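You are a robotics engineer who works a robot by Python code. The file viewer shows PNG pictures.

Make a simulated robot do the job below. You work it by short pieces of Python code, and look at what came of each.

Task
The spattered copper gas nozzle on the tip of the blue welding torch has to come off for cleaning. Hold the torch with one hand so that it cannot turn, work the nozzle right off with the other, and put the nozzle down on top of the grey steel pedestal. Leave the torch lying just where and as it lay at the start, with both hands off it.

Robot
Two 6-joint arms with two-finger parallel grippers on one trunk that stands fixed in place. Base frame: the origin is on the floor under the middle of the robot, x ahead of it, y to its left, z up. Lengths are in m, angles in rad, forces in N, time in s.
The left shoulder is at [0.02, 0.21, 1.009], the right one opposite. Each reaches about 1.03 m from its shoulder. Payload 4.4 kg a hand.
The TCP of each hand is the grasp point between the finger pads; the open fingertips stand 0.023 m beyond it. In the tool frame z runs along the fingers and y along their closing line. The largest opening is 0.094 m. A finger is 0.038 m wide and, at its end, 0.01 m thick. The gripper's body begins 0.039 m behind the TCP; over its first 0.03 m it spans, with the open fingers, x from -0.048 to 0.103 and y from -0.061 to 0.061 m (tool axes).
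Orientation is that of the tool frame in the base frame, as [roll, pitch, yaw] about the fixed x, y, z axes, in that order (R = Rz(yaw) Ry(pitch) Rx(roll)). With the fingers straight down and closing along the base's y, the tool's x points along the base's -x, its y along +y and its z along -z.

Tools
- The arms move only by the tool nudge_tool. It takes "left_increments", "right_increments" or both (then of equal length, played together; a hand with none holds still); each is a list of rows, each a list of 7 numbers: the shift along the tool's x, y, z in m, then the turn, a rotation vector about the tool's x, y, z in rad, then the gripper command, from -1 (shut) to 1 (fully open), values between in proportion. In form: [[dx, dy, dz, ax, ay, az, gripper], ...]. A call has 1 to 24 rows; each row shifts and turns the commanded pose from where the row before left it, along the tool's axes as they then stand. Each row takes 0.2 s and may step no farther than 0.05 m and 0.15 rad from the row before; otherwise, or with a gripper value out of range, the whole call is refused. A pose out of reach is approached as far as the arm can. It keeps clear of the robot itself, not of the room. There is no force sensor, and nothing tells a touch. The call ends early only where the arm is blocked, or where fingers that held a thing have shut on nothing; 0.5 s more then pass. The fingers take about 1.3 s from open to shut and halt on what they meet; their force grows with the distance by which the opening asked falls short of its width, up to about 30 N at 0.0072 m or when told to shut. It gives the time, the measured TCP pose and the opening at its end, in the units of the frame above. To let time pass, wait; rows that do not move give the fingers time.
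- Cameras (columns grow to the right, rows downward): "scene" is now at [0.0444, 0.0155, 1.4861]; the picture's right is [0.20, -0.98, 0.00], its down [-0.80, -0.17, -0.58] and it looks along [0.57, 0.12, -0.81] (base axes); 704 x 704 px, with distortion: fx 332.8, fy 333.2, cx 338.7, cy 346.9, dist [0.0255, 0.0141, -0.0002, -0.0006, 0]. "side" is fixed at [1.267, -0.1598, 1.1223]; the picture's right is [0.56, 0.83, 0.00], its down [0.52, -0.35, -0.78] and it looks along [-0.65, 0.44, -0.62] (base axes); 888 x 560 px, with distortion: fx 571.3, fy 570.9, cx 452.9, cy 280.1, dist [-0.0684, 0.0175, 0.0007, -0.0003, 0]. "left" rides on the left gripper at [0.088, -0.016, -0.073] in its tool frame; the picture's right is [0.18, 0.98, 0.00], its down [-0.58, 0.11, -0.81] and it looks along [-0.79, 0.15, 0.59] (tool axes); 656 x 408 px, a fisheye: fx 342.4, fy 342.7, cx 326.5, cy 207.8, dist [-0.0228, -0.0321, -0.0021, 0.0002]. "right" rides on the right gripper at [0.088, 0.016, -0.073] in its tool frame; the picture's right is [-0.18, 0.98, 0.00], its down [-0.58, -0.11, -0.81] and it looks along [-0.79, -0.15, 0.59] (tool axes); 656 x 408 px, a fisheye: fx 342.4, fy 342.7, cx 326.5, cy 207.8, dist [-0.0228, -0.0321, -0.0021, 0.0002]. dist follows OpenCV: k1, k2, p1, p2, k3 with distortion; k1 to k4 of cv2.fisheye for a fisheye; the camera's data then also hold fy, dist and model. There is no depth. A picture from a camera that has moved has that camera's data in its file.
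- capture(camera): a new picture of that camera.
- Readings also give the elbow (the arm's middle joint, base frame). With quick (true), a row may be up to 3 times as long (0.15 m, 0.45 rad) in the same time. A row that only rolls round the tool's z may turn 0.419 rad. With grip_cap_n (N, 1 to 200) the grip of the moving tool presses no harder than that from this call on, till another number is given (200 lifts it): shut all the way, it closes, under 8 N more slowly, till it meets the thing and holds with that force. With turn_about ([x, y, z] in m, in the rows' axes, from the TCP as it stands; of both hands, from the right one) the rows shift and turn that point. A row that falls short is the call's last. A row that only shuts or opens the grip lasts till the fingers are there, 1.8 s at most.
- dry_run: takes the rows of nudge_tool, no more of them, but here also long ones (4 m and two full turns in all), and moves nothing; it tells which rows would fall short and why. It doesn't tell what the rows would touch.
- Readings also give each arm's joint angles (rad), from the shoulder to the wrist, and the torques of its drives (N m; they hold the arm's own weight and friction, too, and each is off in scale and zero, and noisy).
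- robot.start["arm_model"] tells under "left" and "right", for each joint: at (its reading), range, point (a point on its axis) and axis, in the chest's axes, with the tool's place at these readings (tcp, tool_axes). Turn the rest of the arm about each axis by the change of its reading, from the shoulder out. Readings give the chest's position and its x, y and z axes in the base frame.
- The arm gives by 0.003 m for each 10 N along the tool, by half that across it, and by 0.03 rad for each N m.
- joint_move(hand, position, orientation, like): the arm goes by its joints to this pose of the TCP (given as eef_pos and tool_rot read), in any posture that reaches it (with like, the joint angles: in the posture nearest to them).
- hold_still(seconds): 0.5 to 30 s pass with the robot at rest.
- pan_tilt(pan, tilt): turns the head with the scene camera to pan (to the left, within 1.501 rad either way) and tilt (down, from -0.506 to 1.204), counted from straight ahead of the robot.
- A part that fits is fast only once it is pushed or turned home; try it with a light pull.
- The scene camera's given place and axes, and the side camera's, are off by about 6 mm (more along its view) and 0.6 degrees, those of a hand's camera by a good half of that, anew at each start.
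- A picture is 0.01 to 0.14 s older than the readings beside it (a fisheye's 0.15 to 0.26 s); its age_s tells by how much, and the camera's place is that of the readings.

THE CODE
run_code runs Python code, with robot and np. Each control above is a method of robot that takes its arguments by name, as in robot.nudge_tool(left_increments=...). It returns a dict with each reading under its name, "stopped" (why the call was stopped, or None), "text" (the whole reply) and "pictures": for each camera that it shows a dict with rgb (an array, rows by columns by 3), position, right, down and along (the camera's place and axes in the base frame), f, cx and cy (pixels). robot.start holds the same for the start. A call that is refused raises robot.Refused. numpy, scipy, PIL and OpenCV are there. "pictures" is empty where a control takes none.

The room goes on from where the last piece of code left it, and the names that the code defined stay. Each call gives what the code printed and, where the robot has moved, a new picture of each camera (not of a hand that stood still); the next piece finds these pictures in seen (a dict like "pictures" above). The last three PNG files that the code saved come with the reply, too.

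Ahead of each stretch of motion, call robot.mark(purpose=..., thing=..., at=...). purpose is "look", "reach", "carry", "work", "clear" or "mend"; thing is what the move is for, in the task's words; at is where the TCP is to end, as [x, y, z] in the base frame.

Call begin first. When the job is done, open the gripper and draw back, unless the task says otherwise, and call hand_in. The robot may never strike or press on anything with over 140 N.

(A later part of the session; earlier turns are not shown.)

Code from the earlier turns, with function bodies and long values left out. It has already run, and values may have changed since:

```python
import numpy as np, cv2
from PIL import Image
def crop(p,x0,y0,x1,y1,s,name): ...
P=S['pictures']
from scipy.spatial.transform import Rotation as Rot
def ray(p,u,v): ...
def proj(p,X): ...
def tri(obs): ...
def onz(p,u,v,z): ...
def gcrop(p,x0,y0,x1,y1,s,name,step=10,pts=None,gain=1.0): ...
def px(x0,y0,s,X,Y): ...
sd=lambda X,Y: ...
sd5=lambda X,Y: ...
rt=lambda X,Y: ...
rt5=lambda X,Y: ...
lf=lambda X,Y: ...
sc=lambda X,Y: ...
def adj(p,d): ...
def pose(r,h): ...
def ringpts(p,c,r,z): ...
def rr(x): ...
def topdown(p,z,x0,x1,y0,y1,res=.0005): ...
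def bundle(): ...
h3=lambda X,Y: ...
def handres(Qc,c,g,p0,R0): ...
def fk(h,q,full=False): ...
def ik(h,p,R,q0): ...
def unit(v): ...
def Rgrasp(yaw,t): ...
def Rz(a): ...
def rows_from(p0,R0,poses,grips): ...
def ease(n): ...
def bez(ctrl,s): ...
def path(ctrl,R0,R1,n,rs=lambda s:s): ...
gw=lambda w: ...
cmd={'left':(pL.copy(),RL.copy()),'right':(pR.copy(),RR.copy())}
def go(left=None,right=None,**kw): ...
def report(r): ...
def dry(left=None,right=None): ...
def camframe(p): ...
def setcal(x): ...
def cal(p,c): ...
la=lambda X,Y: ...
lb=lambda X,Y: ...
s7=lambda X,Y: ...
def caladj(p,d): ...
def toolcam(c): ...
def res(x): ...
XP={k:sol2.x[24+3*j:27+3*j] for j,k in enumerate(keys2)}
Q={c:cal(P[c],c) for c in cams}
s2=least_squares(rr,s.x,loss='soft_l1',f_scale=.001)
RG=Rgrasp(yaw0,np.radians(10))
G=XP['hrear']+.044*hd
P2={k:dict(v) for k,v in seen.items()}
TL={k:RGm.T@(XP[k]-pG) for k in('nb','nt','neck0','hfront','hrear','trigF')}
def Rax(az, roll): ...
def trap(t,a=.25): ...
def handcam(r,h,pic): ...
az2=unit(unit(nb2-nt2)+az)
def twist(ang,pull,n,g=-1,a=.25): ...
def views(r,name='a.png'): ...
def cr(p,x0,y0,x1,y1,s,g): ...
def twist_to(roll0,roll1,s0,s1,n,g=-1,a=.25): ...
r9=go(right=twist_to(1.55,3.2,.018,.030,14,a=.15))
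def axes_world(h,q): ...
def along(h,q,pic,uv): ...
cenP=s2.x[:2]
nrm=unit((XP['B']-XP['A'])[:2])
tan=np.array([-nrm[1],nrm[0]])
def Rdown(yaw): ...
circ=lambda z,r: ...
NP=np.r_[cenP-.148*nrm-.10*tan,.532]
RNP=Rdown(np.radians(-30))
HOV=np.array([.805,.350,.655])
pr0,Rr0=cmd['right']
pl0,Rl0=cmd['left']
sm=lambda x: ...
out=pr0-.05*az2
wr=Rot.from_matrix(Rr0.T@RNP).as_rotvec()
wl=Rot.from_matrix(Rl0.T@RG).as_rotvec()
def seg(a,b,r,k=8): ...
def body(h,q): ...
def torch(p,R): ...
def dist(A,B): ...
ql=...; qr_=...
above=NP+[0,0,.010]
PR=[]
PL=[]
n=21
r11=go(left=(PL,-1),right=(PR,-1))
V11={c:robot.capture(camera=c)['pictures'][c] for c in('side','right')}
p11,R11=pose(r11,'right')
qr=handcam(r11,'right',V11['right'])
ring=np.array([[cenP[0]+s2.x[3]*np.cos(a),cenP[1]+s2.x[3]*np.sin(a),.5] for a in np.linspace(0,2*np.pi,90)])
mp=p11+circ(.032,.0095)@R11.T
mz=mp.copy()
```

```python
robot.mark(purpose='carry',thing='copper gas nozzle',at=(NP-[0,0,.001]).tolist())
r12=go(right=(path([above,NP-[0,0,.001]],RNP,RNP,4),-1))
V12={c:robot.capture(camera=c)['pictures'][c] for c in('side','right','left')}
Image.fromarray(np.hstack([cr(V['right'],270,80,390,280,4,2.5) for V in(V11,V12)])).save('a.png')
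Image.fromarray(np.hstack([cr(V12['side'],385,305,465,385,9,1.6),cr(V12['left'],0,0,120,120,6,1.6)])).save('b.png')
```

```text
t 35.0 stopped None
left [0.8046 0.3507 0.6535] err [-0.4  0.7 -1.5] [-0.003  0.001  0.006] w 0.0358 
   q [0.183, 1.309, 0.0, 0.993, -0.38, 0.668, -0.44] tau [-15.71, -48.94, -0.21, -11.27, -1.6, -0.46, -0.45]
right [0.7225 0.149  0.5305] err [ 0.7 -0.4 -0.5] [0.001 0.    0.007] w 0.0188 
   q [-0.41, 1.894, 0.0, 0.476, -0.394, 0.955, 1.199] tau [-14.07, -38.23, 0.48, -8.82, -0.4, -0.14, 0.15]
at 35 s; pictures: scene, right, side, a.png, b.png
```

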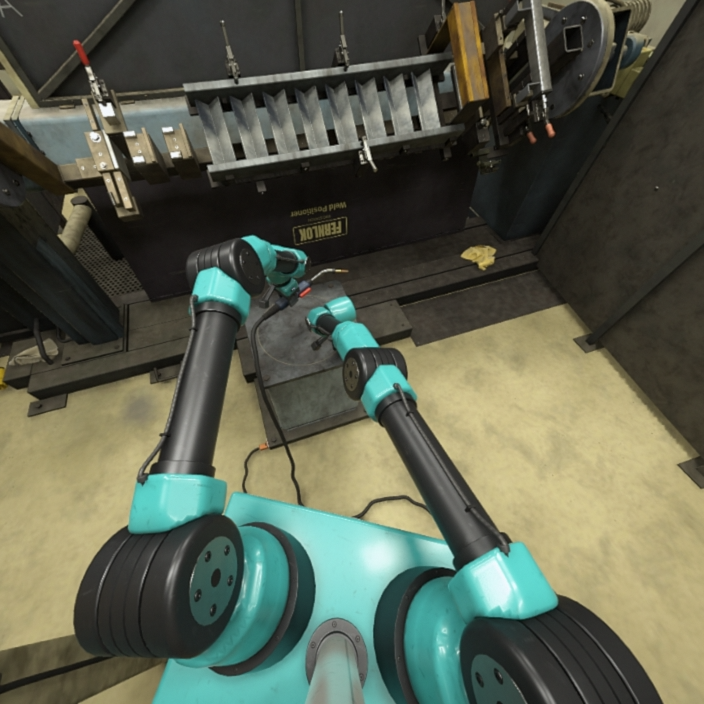

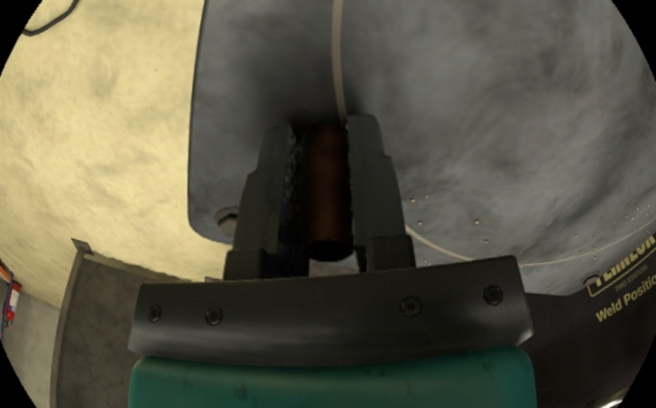

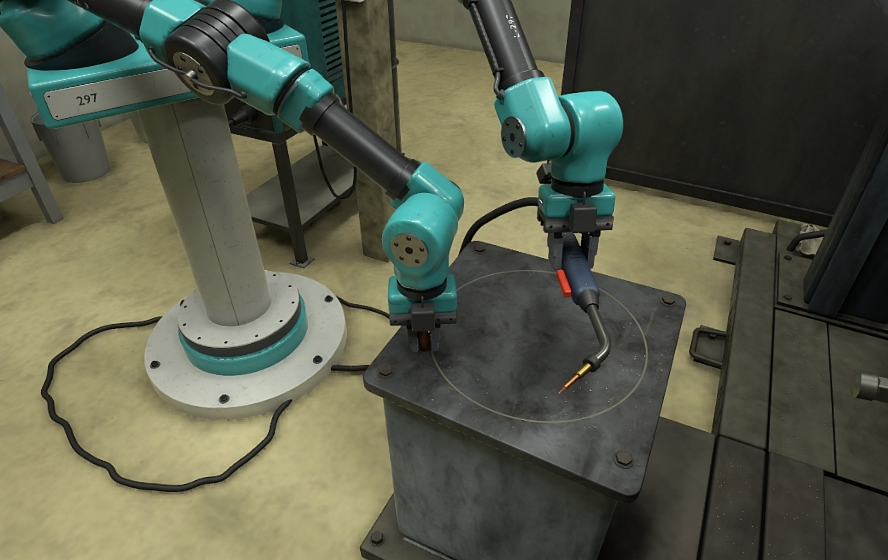

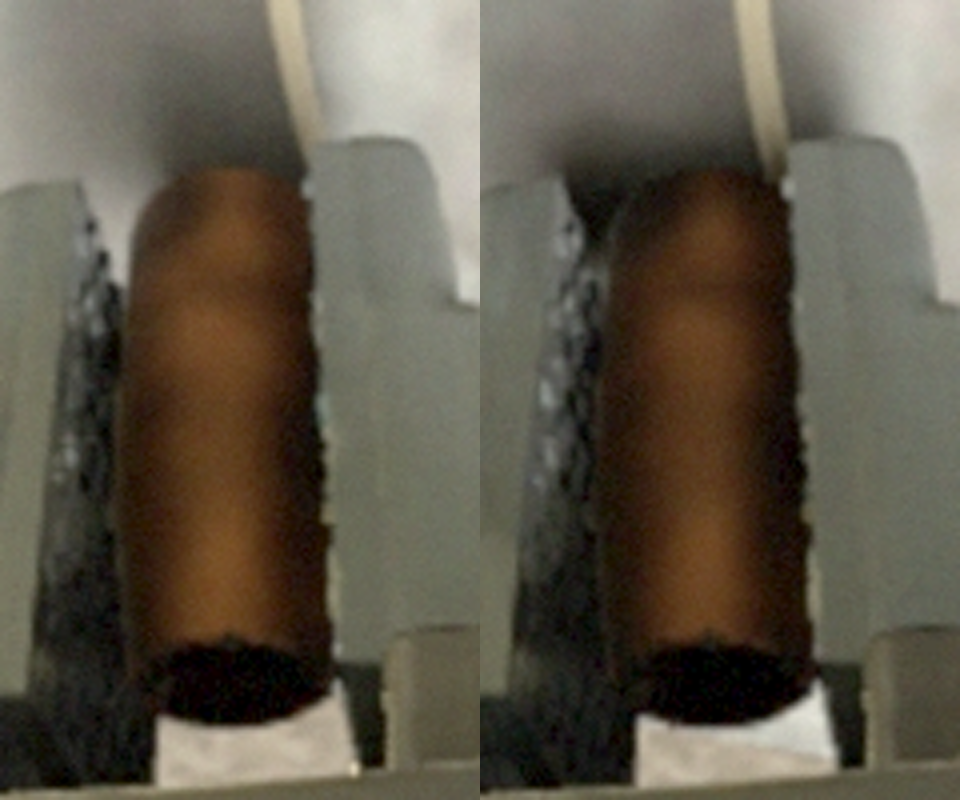

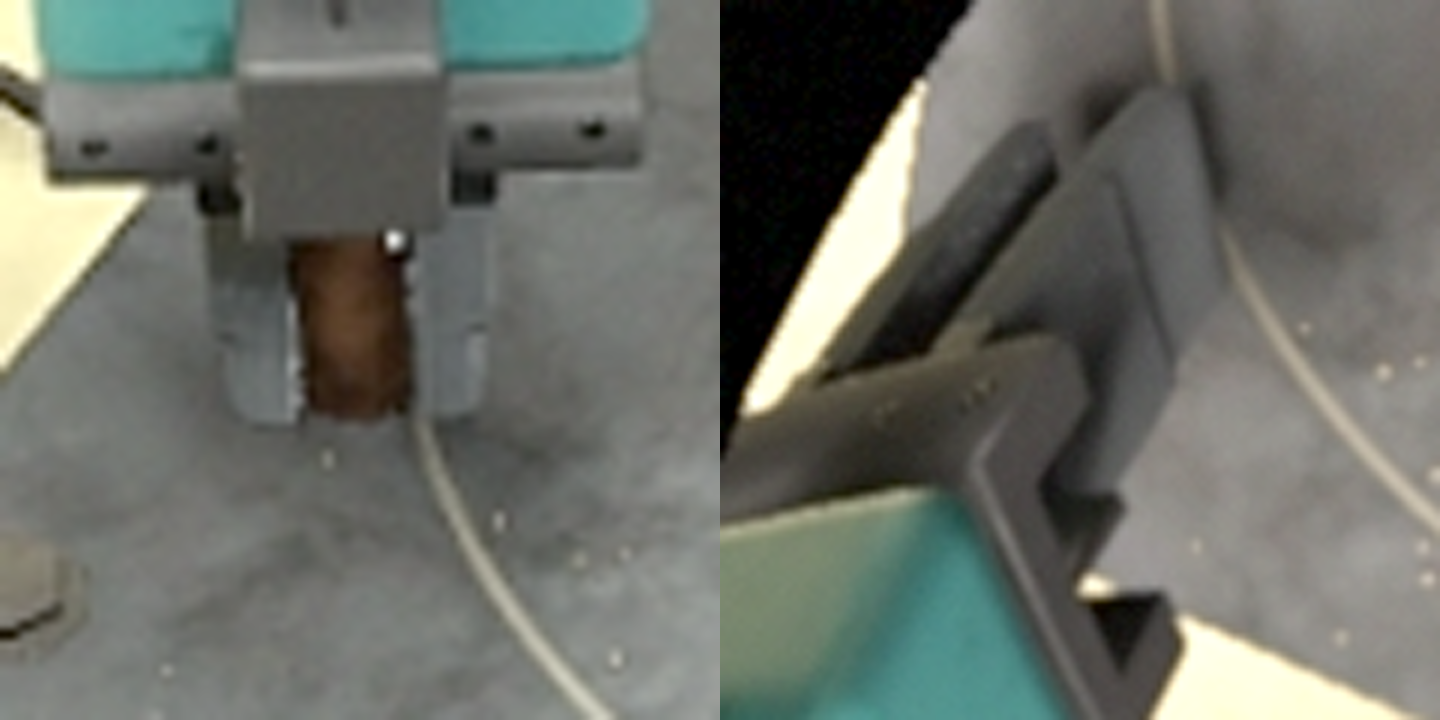

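```python
qr=handcam(r12,'right',V12['right']);qs=cal(V12['side'],'side')
def peak(p,u,v,r=3):
    g=cv2.GaussianBlur(p['rgb'].astype(np.float32).sum(2),(0,0),.6);u=int(round(u));v=int(round(v))
    w_=g[v-r:v+r+1,u-r:u+r+1];w_=np.clip(w_-(w_.max()+np.median(w_))/2,0,None);yy,xx=np.mgrid[-r:r+1,-r:r+1]
    return u+(w_*xx).sum()/w_.sum(),v+(w_*yy).sum()/w_.sum()
sp=[peak(Q['side'],*px(385,305,9,*a),2) for a in[(500,521),(579,560),(626,553),(617,659)]]+[peak(Q['side'],*px(350,230,3,*a),2) for a in[(383,450),(412,490)]]
pred=[proj(qr,onz(qs,*a,.499))[0] for a in sp];print(np.round(pred,1))
for a,b in zip(sp,pred):
    c=peak(qr,*b,5);c=peak(qr,*c,2);print(np.round(c,1),tri([(qs,*a),(qr,*c)]))
gcrop(qr,390,170,520,280,8,'a.png',10,pts=pred,gain=1.6)
p12,R12=pose(r12,'right')
for tpt,uv in[([-.026,-.039,-.0485],(93,148)),([-.026,.039,-.0485],(595,130))]: print(proj(qs,p12+R12@tpt),px(385,305,9,*uv))
print(np.mean([robot.capture(camera='side').get('right_joint torques',[0]) for _ in range(4)],0))
```

```text
[[387.2 183.6]
 [413.  198.5]
 [427.5 195.4]
 [420.8 217.3]
 [478.1 215.1]
 [487.3 236.6]]
[385.6 180.4] (array([0.76107482, 0.15274945, 0.49781024]), [0.0003, 0.0003])
[412.7 200.5] (array([0.78107911, 0.15595584, 0.49973364]), [0.0001, 0.0001])
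[426.4 196.4] (array([0.78335435, 0.16311285, 0.49930557]), [0.0003, 0.0003])
[419.6 223.4] (array([0.80018305, 0.14995397, 0.50141472]), [0.0004, 0.0004])
[478.1 210.3] (array([0.81829514, 0.18022783, 0.49693778]), [0.0, 0.0])
[485.7 242. ] (array([0.85034339, 0.17401458, 0.50155279]), [0.0005, 0.0005])
[[395.16462127 321.10350342]] (394.8333333333333, 320.94444444444446)
[[450.45621236 319.13972032]] (450.6111111111111, 318.94444444444446)
[0.]
at 35 s; pictures: a.png
```

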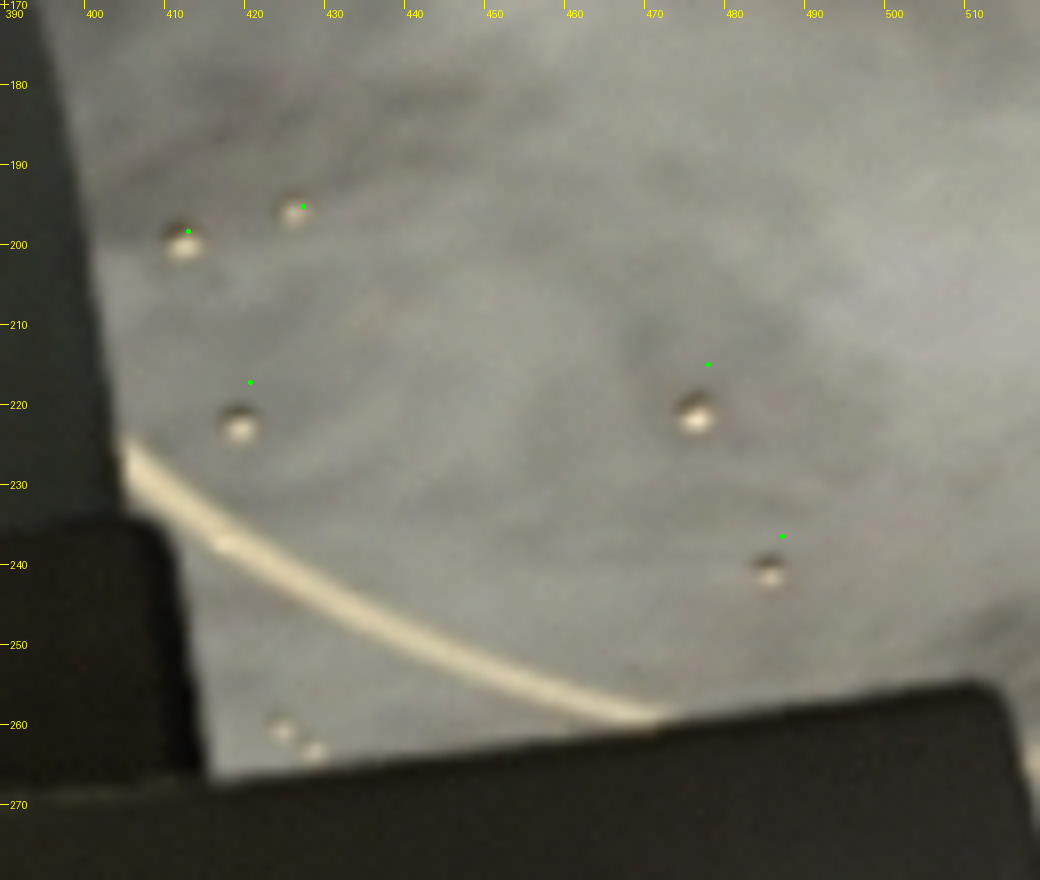

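```python
NPf=NP-[0,0,.0025]
robot.mark(purpose='carry',thing='copper gas nozzle',at=NPf.tolist())
r13=go(right=([(NPf,RNP)],-1))
```

```text
t 35.4 stopped None
left [0.8046 0.3507 0.6536] err [-0.4  0.7 -1.4] [-0.003  0.001  0.006] w 0.0358 
   q [0.183, 1.311, 0.0, 0.993, -0.38, 0.668, -0.44] tau [-16.02, -49.43, -0.27, -11.25, -1.63, -0.5, -0.48]
right [0.7226 0.1492 0.5303] err [ 0.8 -0.2  0.8] [0.001 0.    0.007] w 0.0188 
   q [-0.41, 1.897, 0.0, 0.469, -0.394, 0.958, 1.197] tau [-13.91, -36.7, -0.47, -7.53, -0.31, -0.01, 0.18]
at 35 s; pictures: scene, side
```

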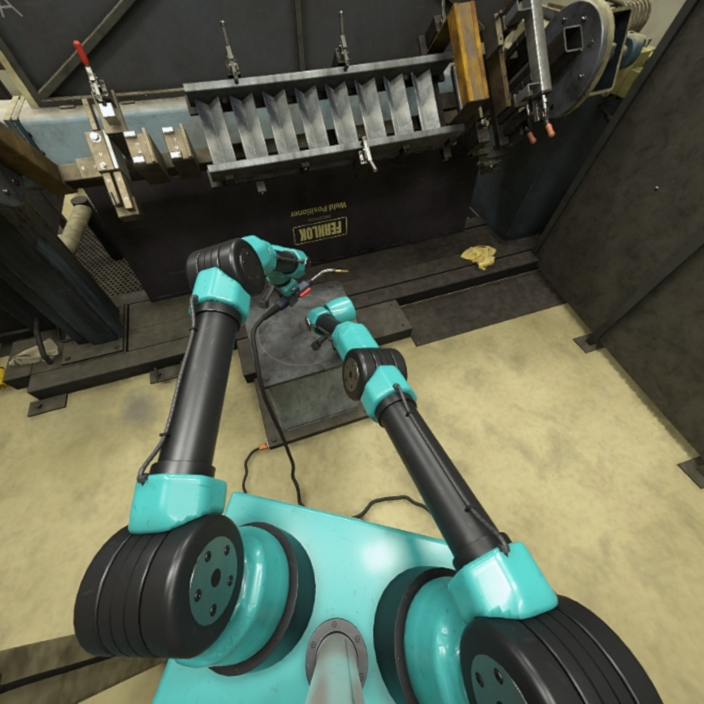

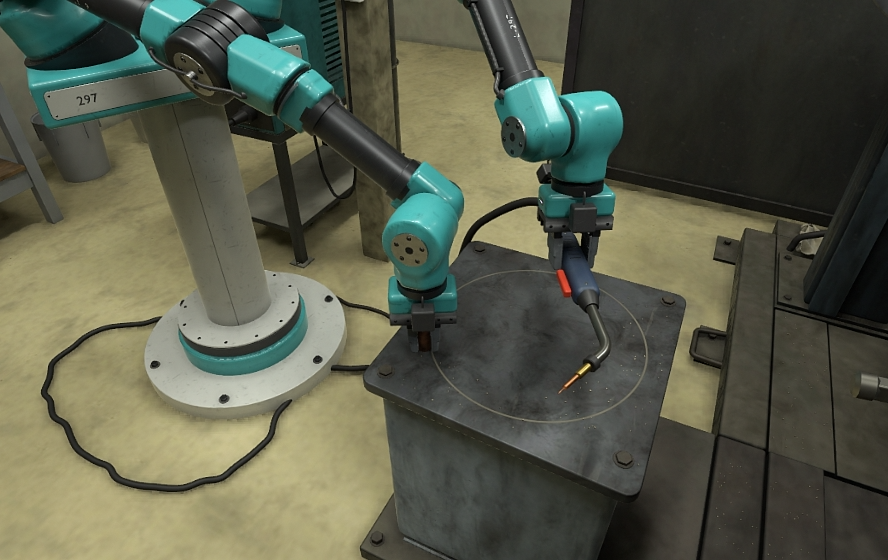

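```python
RH=np.array([.63,.0,.74])
robot.mark(purpose='clear',thing='copper gas nozzle',at=RH.tolist())
pp=path([NPf,NPf+[0,0,.07],NPf+[0,0,.13],NPf+[-.02,-.04,.17],RH],RNP,RNP,14)
print([ (p-NPf).round(3).tolist() for p,_ in pp[:7]])
r14=go(right=([(NPf,RNP)]+pp,[gw(.05)]+[gw(w) for w in np.minimum(np.linspace(.06,.16,14),.094)]))
```

```text
[[-0.0, -0.0, 0.004], [-0.0, -0.0, 0.015], [-0.0, -0.0, 0.032], [-0.001, -0.001, 0.053], [-0.002, -0.004, 0.076], [-0.005, -0.01, 0.099], [-0.011, -0.019, 0.122]]
t 39.2 stopped None
left [0.8046 0.3507 0.6535] err [-0.4  0.7 -1.5] [-0.003  0.001  0.006] w 0.0358 
   q [0.183, 1.309, 0.0, 0.993, -0.38, 0.668, -0.44] tau [-16.09, -49.29, -0.65, -10.92, -1.64, -0.38, -0.49]
right [ 6.296e-01 -6.000e-04  7.400e-01] err [-0.4 -0.6  0. ] [ 0.001  0.001 -0.   ] w 0.0939 
   q [-0.351, 1.112, 0.0, 1.728, -0.688, 0.532, 1.511] tau [-13.18, -30.99, 0.55, -5.34, -0.01, 0.04, 0.2]
at 39 s; pictures: scene, right, side
```

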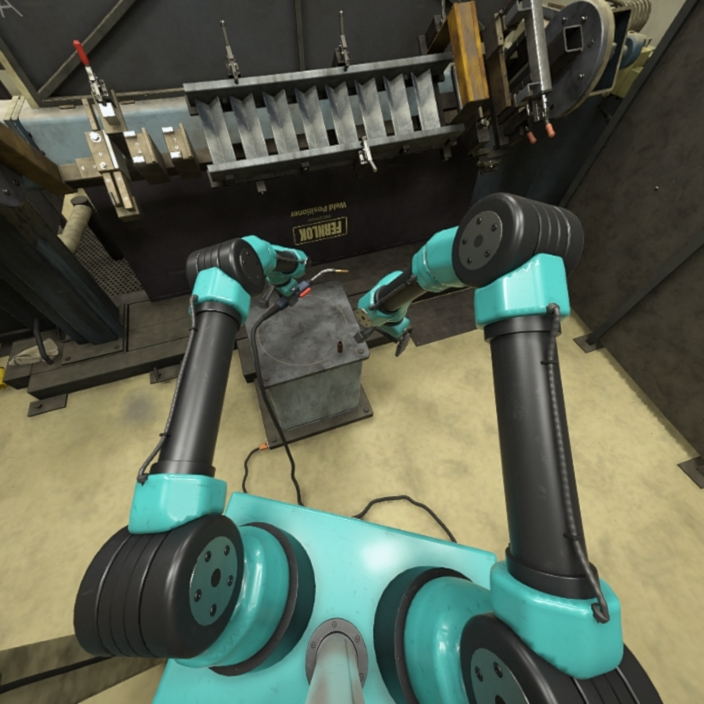

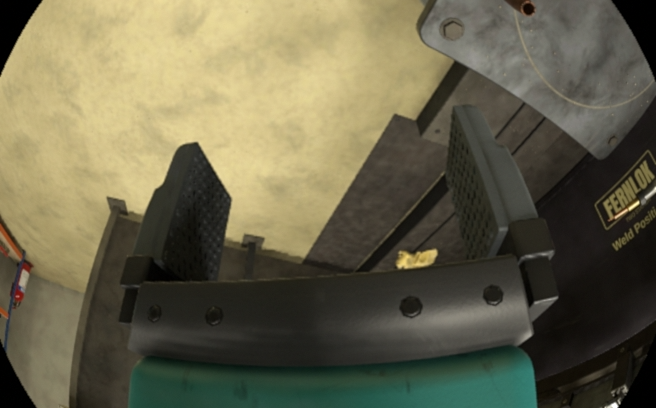

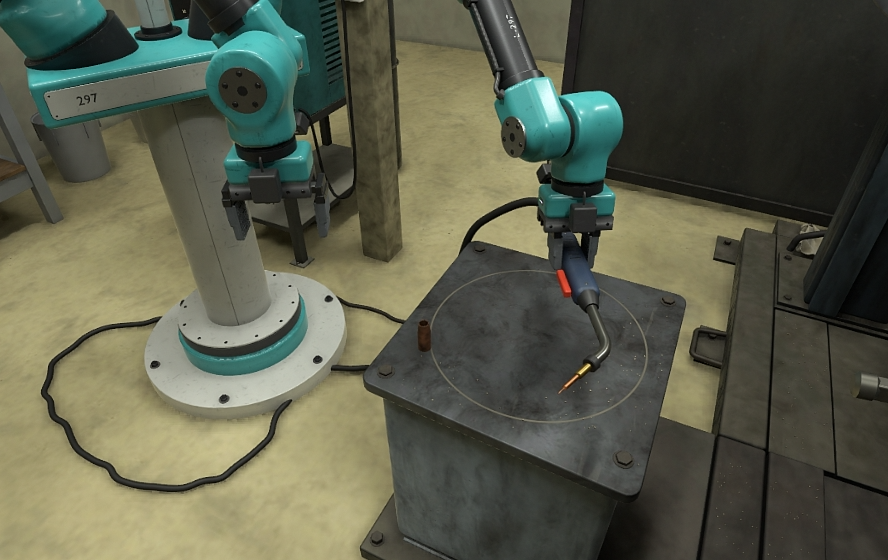

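```python
Gf=G+[0,.0005,-.0003]
robot.mark(purpose='carry',thing='blue welding torch',at=Gf.tolist())
r15=go(left=(path([HOV,Gf+[0,0,.08],Gf+[0,0,.025],Gf],RG,RG,11),-1))
V15={c:robot.capture(camera=c)['pictures'][c] for c in('side','left')}
Image.fromarray(np.hstack([cr(V['side'],520,290,620,485,6,1.3) for V in(P2,V15)])).save('a.png')
```

```text
t 41.7 stopped None
left [0.815  0.345  0.5296] err [-3.1  1.9  0.7] [0.001 0.003 0.003] w 0.0358 
   q [0.225, 1.663, 0.0, 0.489, -0.309, 0.805, -0.564] tau [-15.19, -46.02, -0.49, -9.69, -0.89, -0.7, -0.45]
right [ 6.295e-01 -3.000e-04  7.398e-01] err [-0.5 -0.3 -0.2] [ 0.003  0.001 -0.   ] w 0.0939 
   q [-0.351, 1.114, 0.0, 1.726, -0.686, 0.534, 1.51] tau [-11.5, -30.24, 0.47, -5.13, 0.03, -0.01, 0.28]
at 42 s; pictures: scene, left, side, a.png
```

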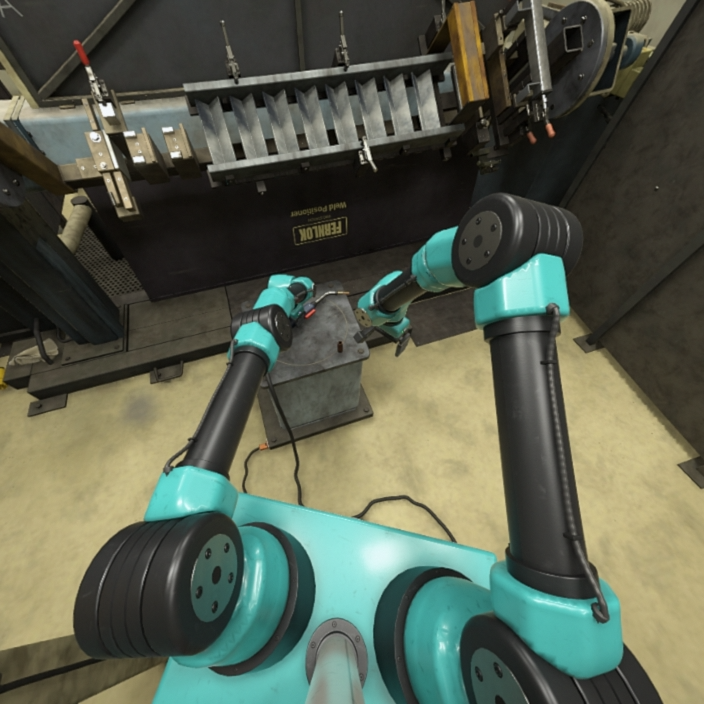

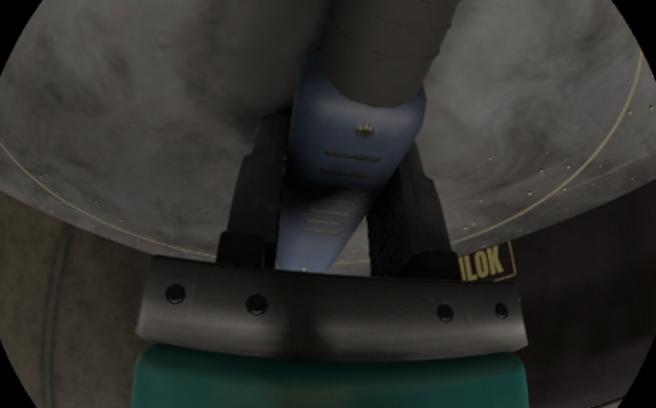

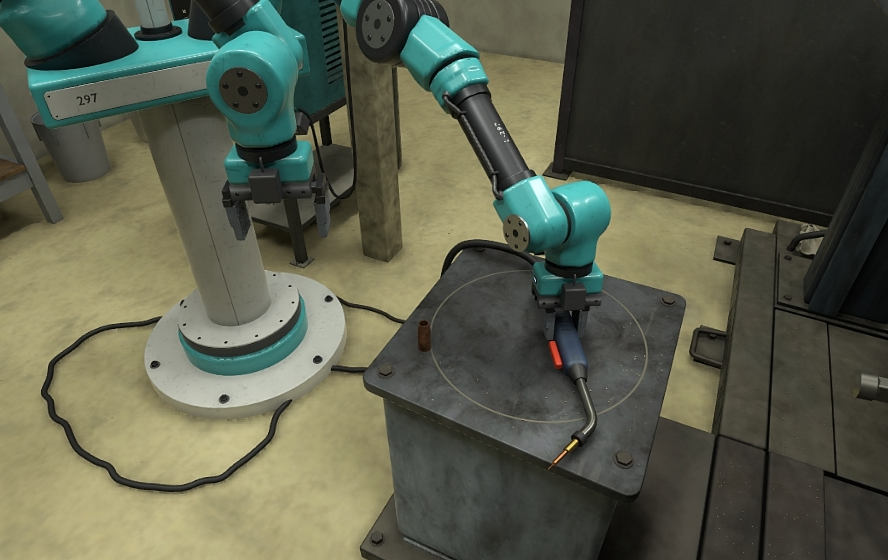

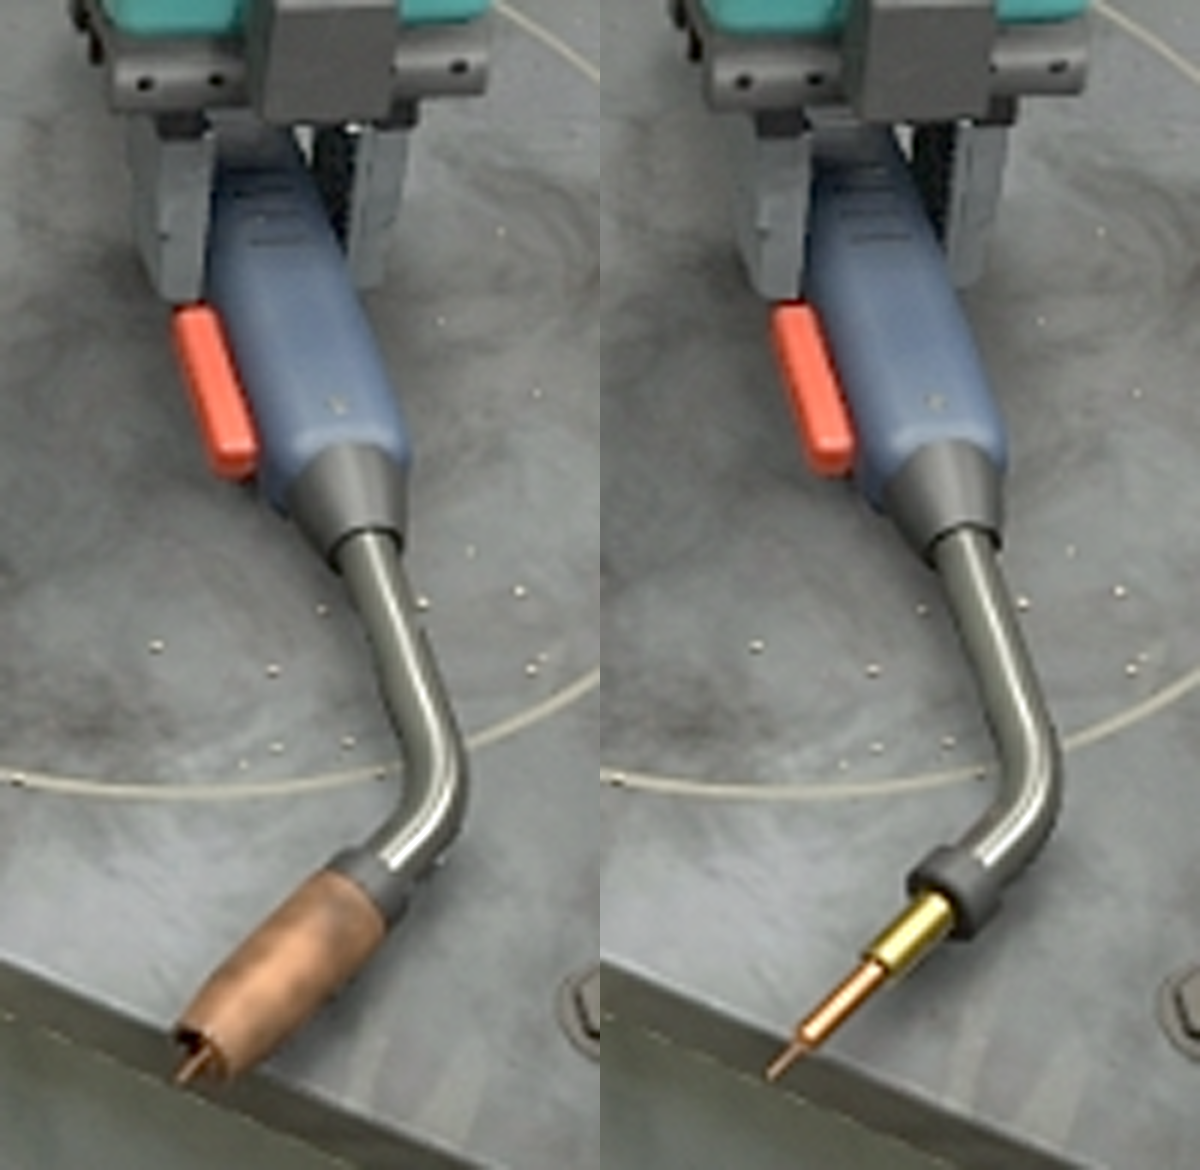

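```python
Gg=Gf+[.0007,0,-.0008];LH=np.array([.62,.42,.76])
robot.mark(purpose='clear',thing='blue welding torch',at=LH.tolist())
r16=go(left=([(Gg,RG),(Gg,RG)],[-1,gw(.065)]))
V16={c:robot.capture(camera=c)['pictures'][c] for c in('side',)}
Image.fromarray(np.hstack([cr(V['side'],520,290,620,485,6,1.3) for V in(P,V16)])).save('a.png')
```

```text
t 42.6 stopped None
left [0.8188 0.3441 0.5287] err [0.  1.  0.6] [-0.     0.003  0.002] w 0.0649 
   q [0.223, 1.686, 0.0, 0.44, -0.304, 0.829, -0.571] tau [-12.85, -40.97, -0.79, -8.04, -0.7, -0.32, -0.36]
right [ 6.295e-01 -3.000e-04  7.398e-01] err [-0.5 -0.3 -0.2] [ 0.003  0.001 -0.   ] w 0.0939 
   q [-0.351, 1.114, 0.0, 1.726, -0.686, 0.534, 1.51] tau [-13.31, -31.13, 0.62, -5.69, 0.02, -0.02, 0.04]
at 43 s; pictures: scene, left, side, a.png
```

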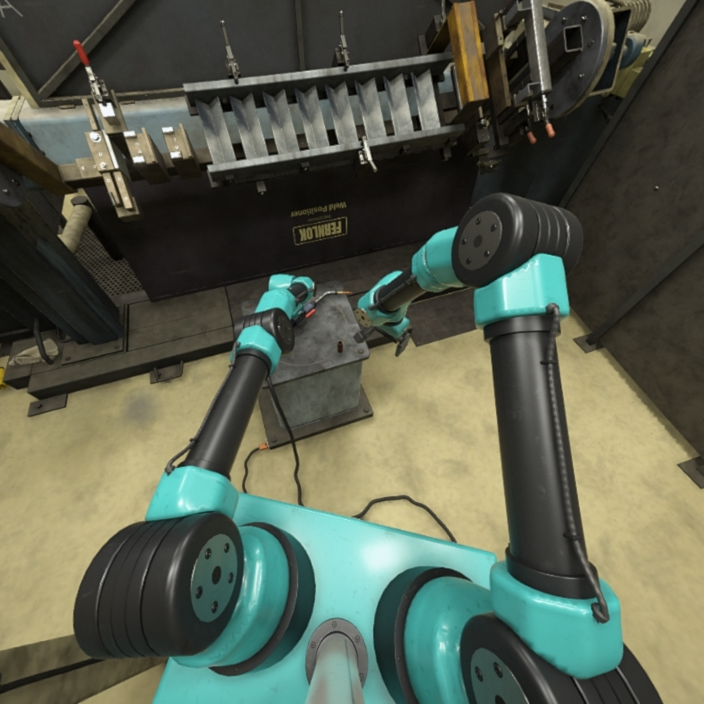

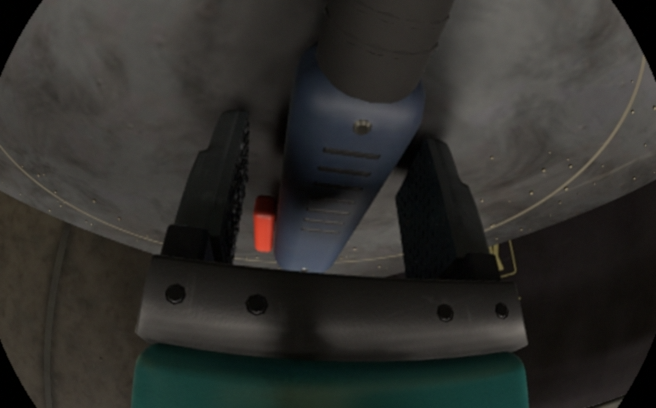

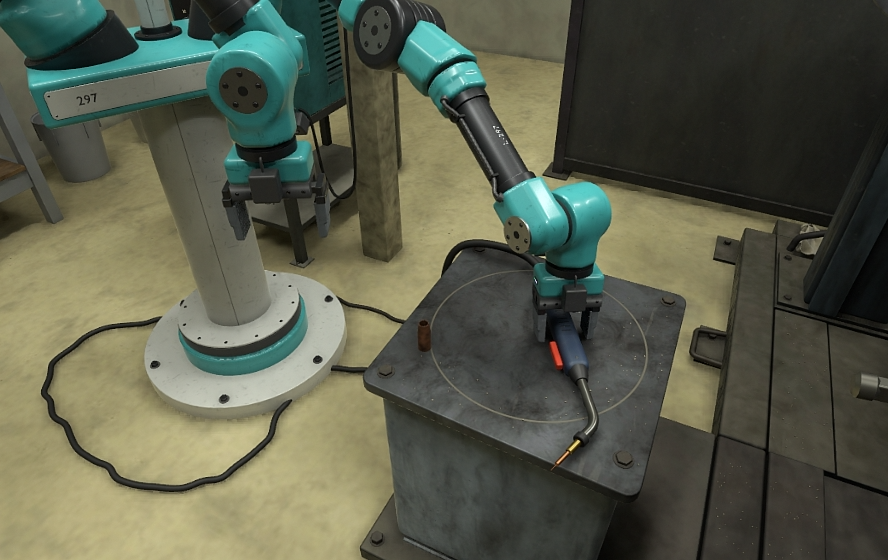

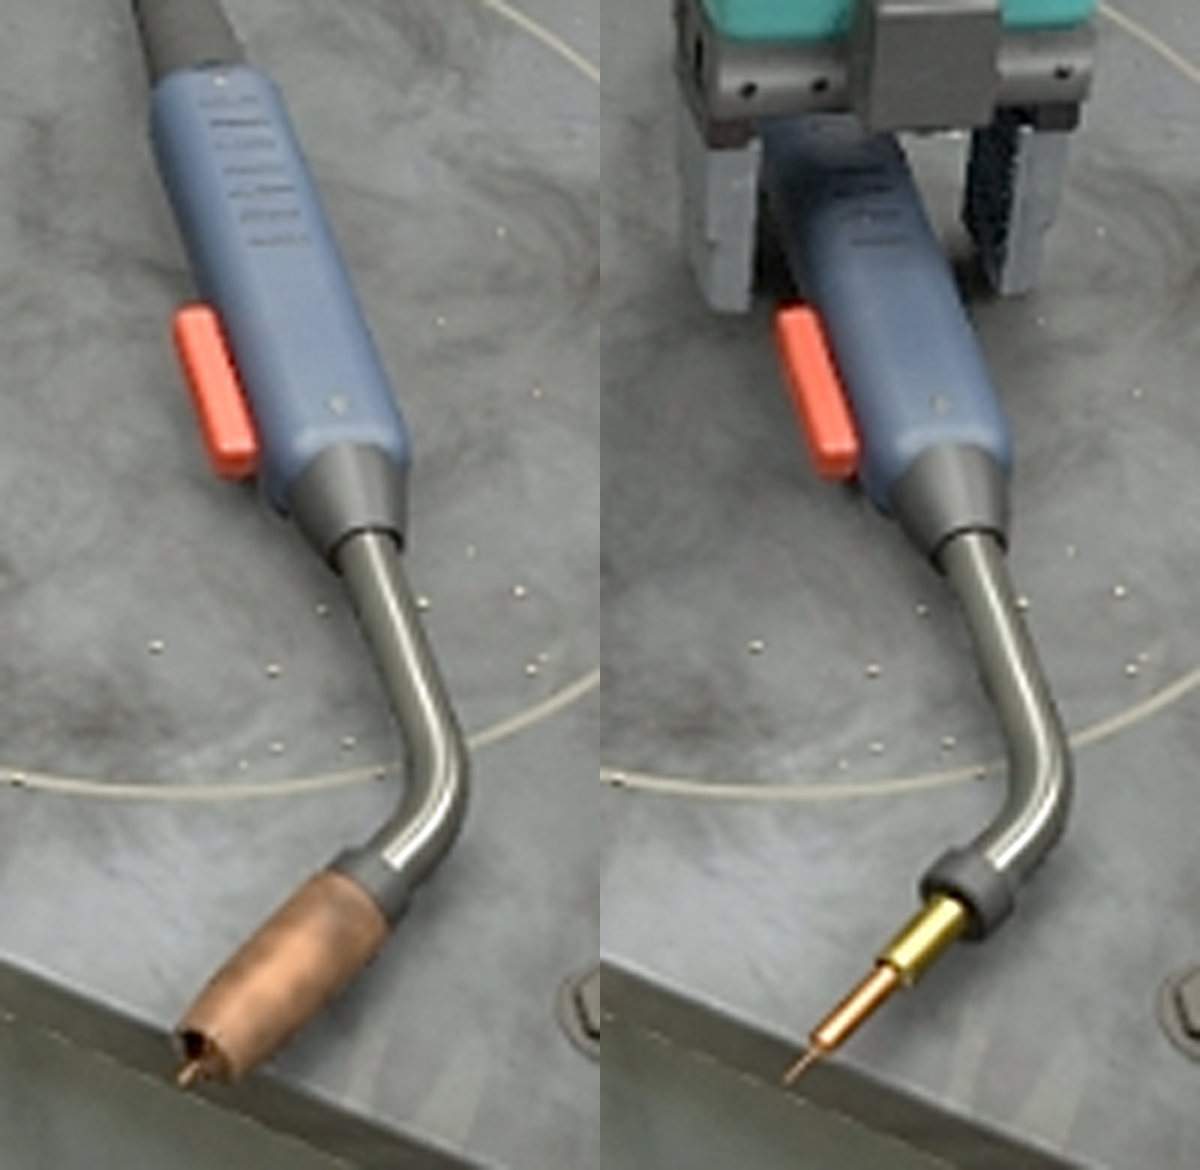

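```python
robot.mark(purpose='clear',thing='blue welding torch',at=LH.tolist())
pp=path([Gg,Gg-.08*RG[:,2],Gg-.17*RG[:,2],LH],RG,RG,13)
r17=go(left=(pp,[gw(w) for w in np.minimum(np.linspace(.07,.16,13),.094)]))
V17={c:robot.capture(camera=c)['pictures'][c] for c in('side',)}
Image.fromarray(np.hstack([cr(V['side'],390,230,630,490,3,1.3) for V in(P,V17)])).save('a.png')
Image.fromarray(np.hstack([cr(V['side'],520,290,620,485,5,1.3) for V in(P,V16,V17)])).save('b.png')
```

```text
t 45.7 stopped None
left [0.6197 0.4209 0.7585] err [-0.3  0.9 -1.5] [-0.002  0.003  0.002] w 0.0926 
   q [0.305, 0.81, 0.0, 1.834, -0.667, 0.333, -0.22] tau [-9.8, -33.3, -0.64, -4.96, -0.49, -0.38, -0.27]
right [ 6.295e-01 -3.000e-04  7.398e-01] err [-0.5 -0.3 -0.2] [ 0.003  0.002 -0.   ] w 0.0939 
   q [-0.351, 1.114, 0.0, 1.726, -0.686, 0.534, 1.51] tau [-13.43, -30.58, 1.69, -4.84, -0.05, 0.2, 0.28]
at 46 s; pictures: scene, left, side, a.png, b.png
```

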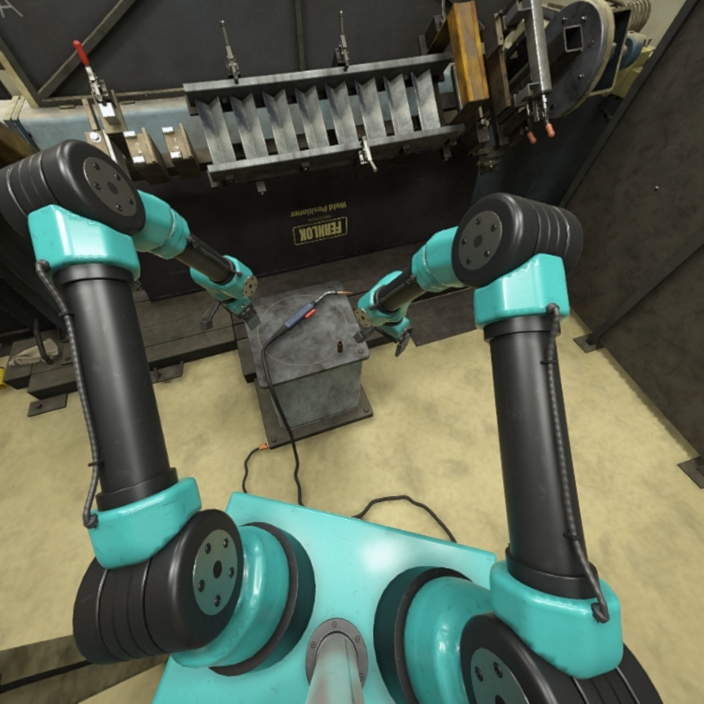

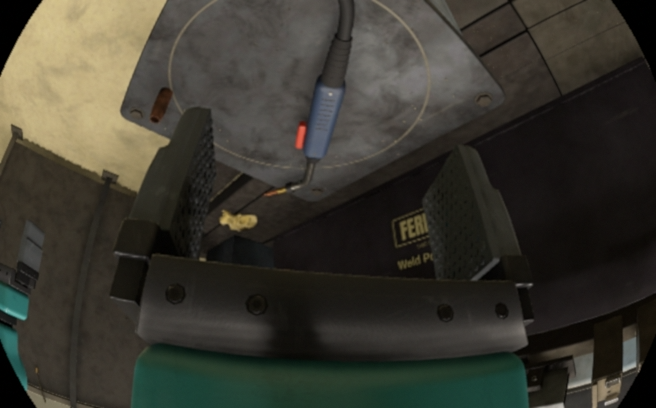

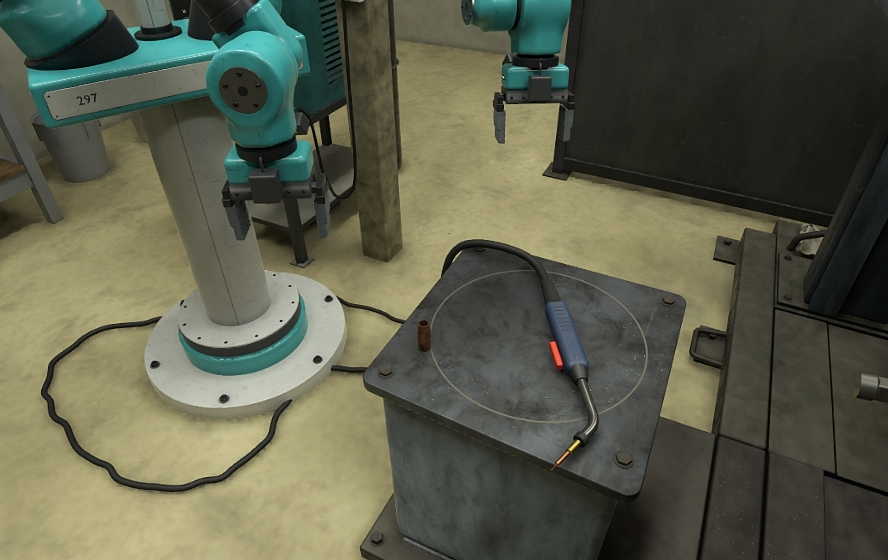

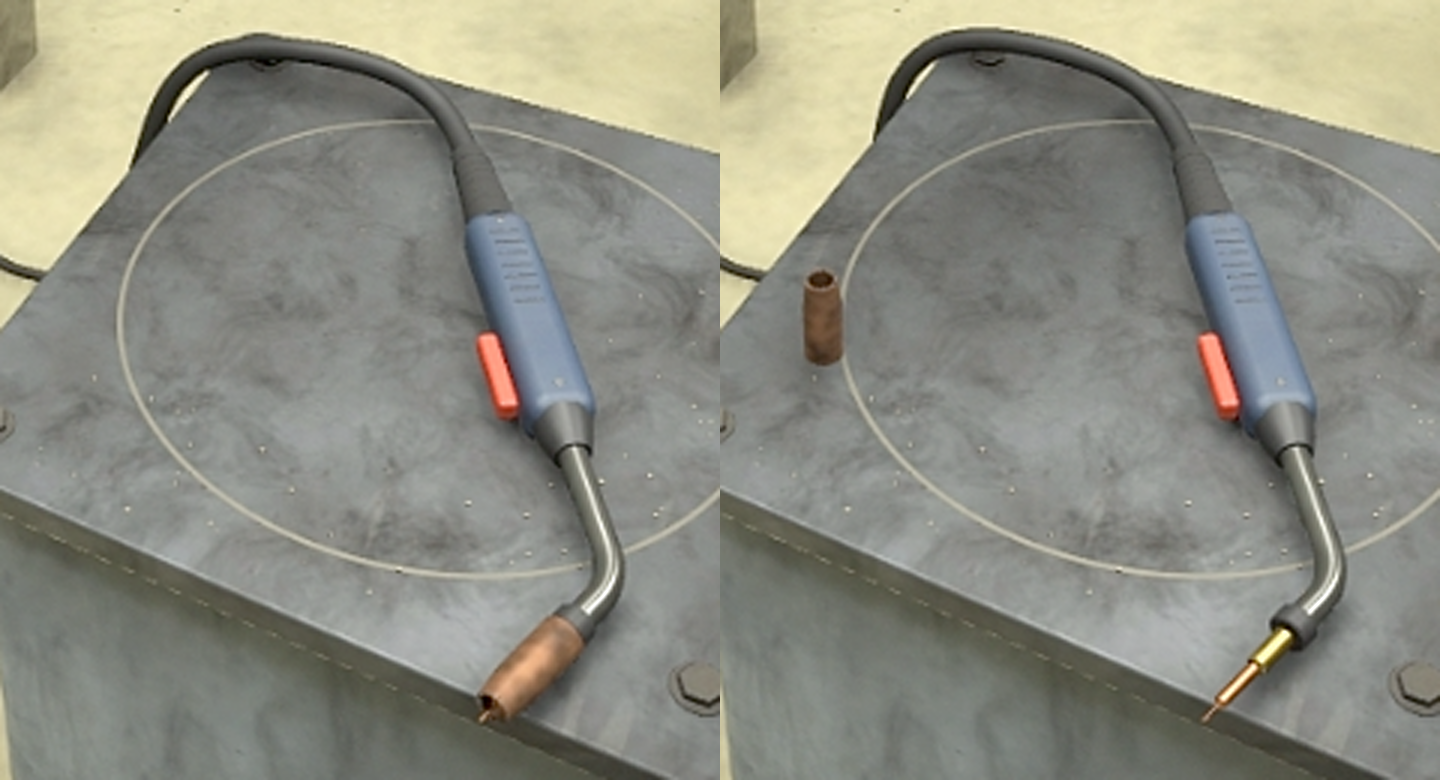

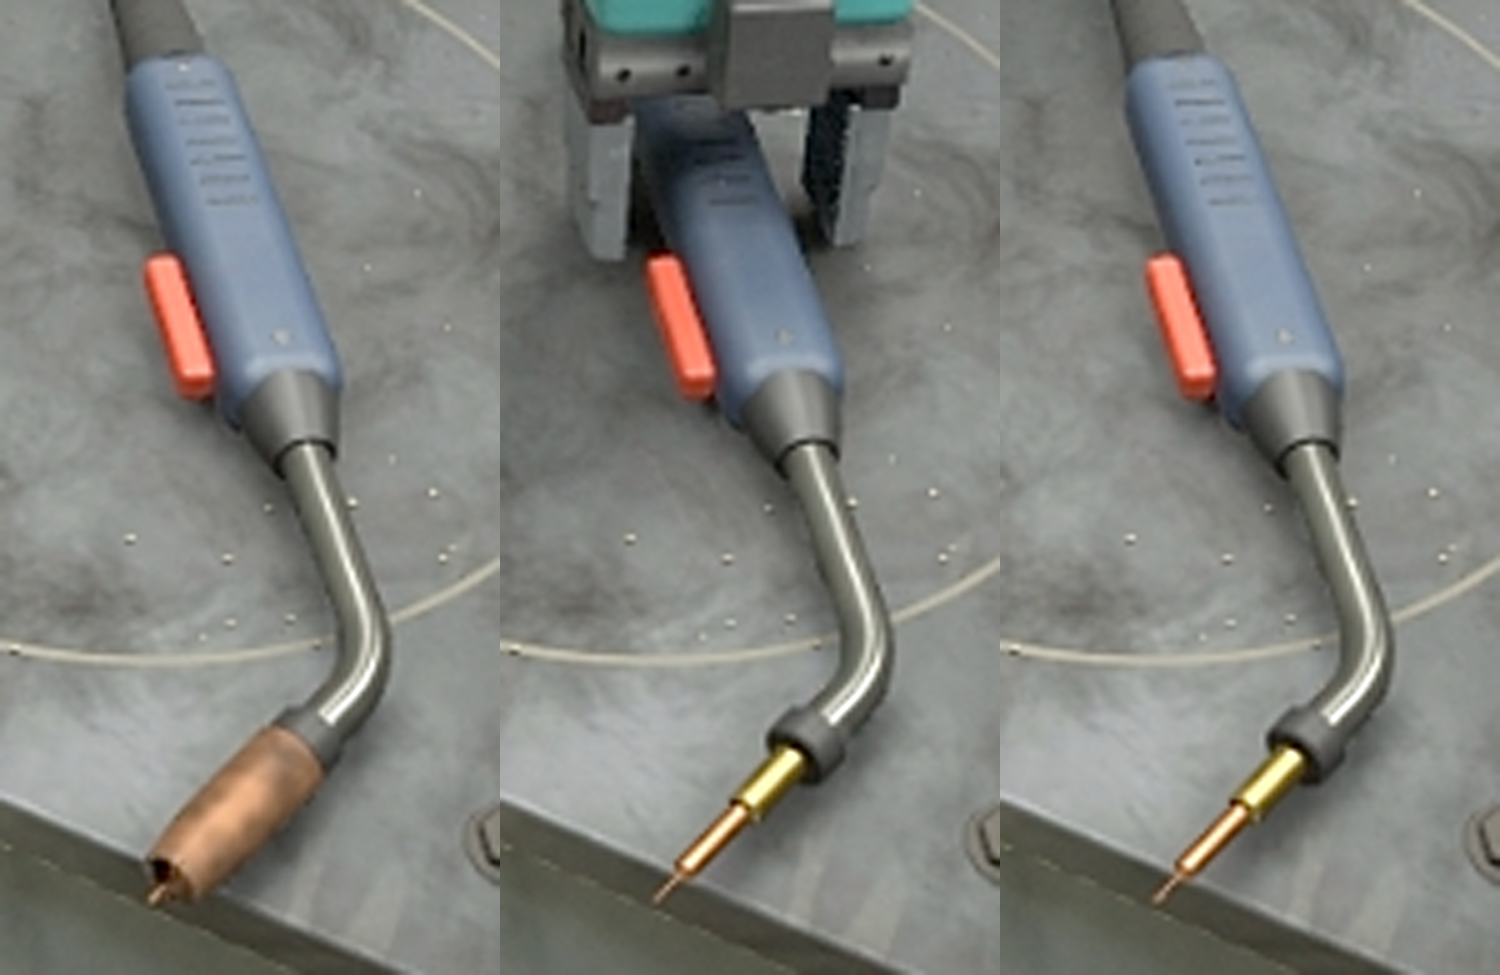

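Request:
hand_in()

```text
Handed in.
```

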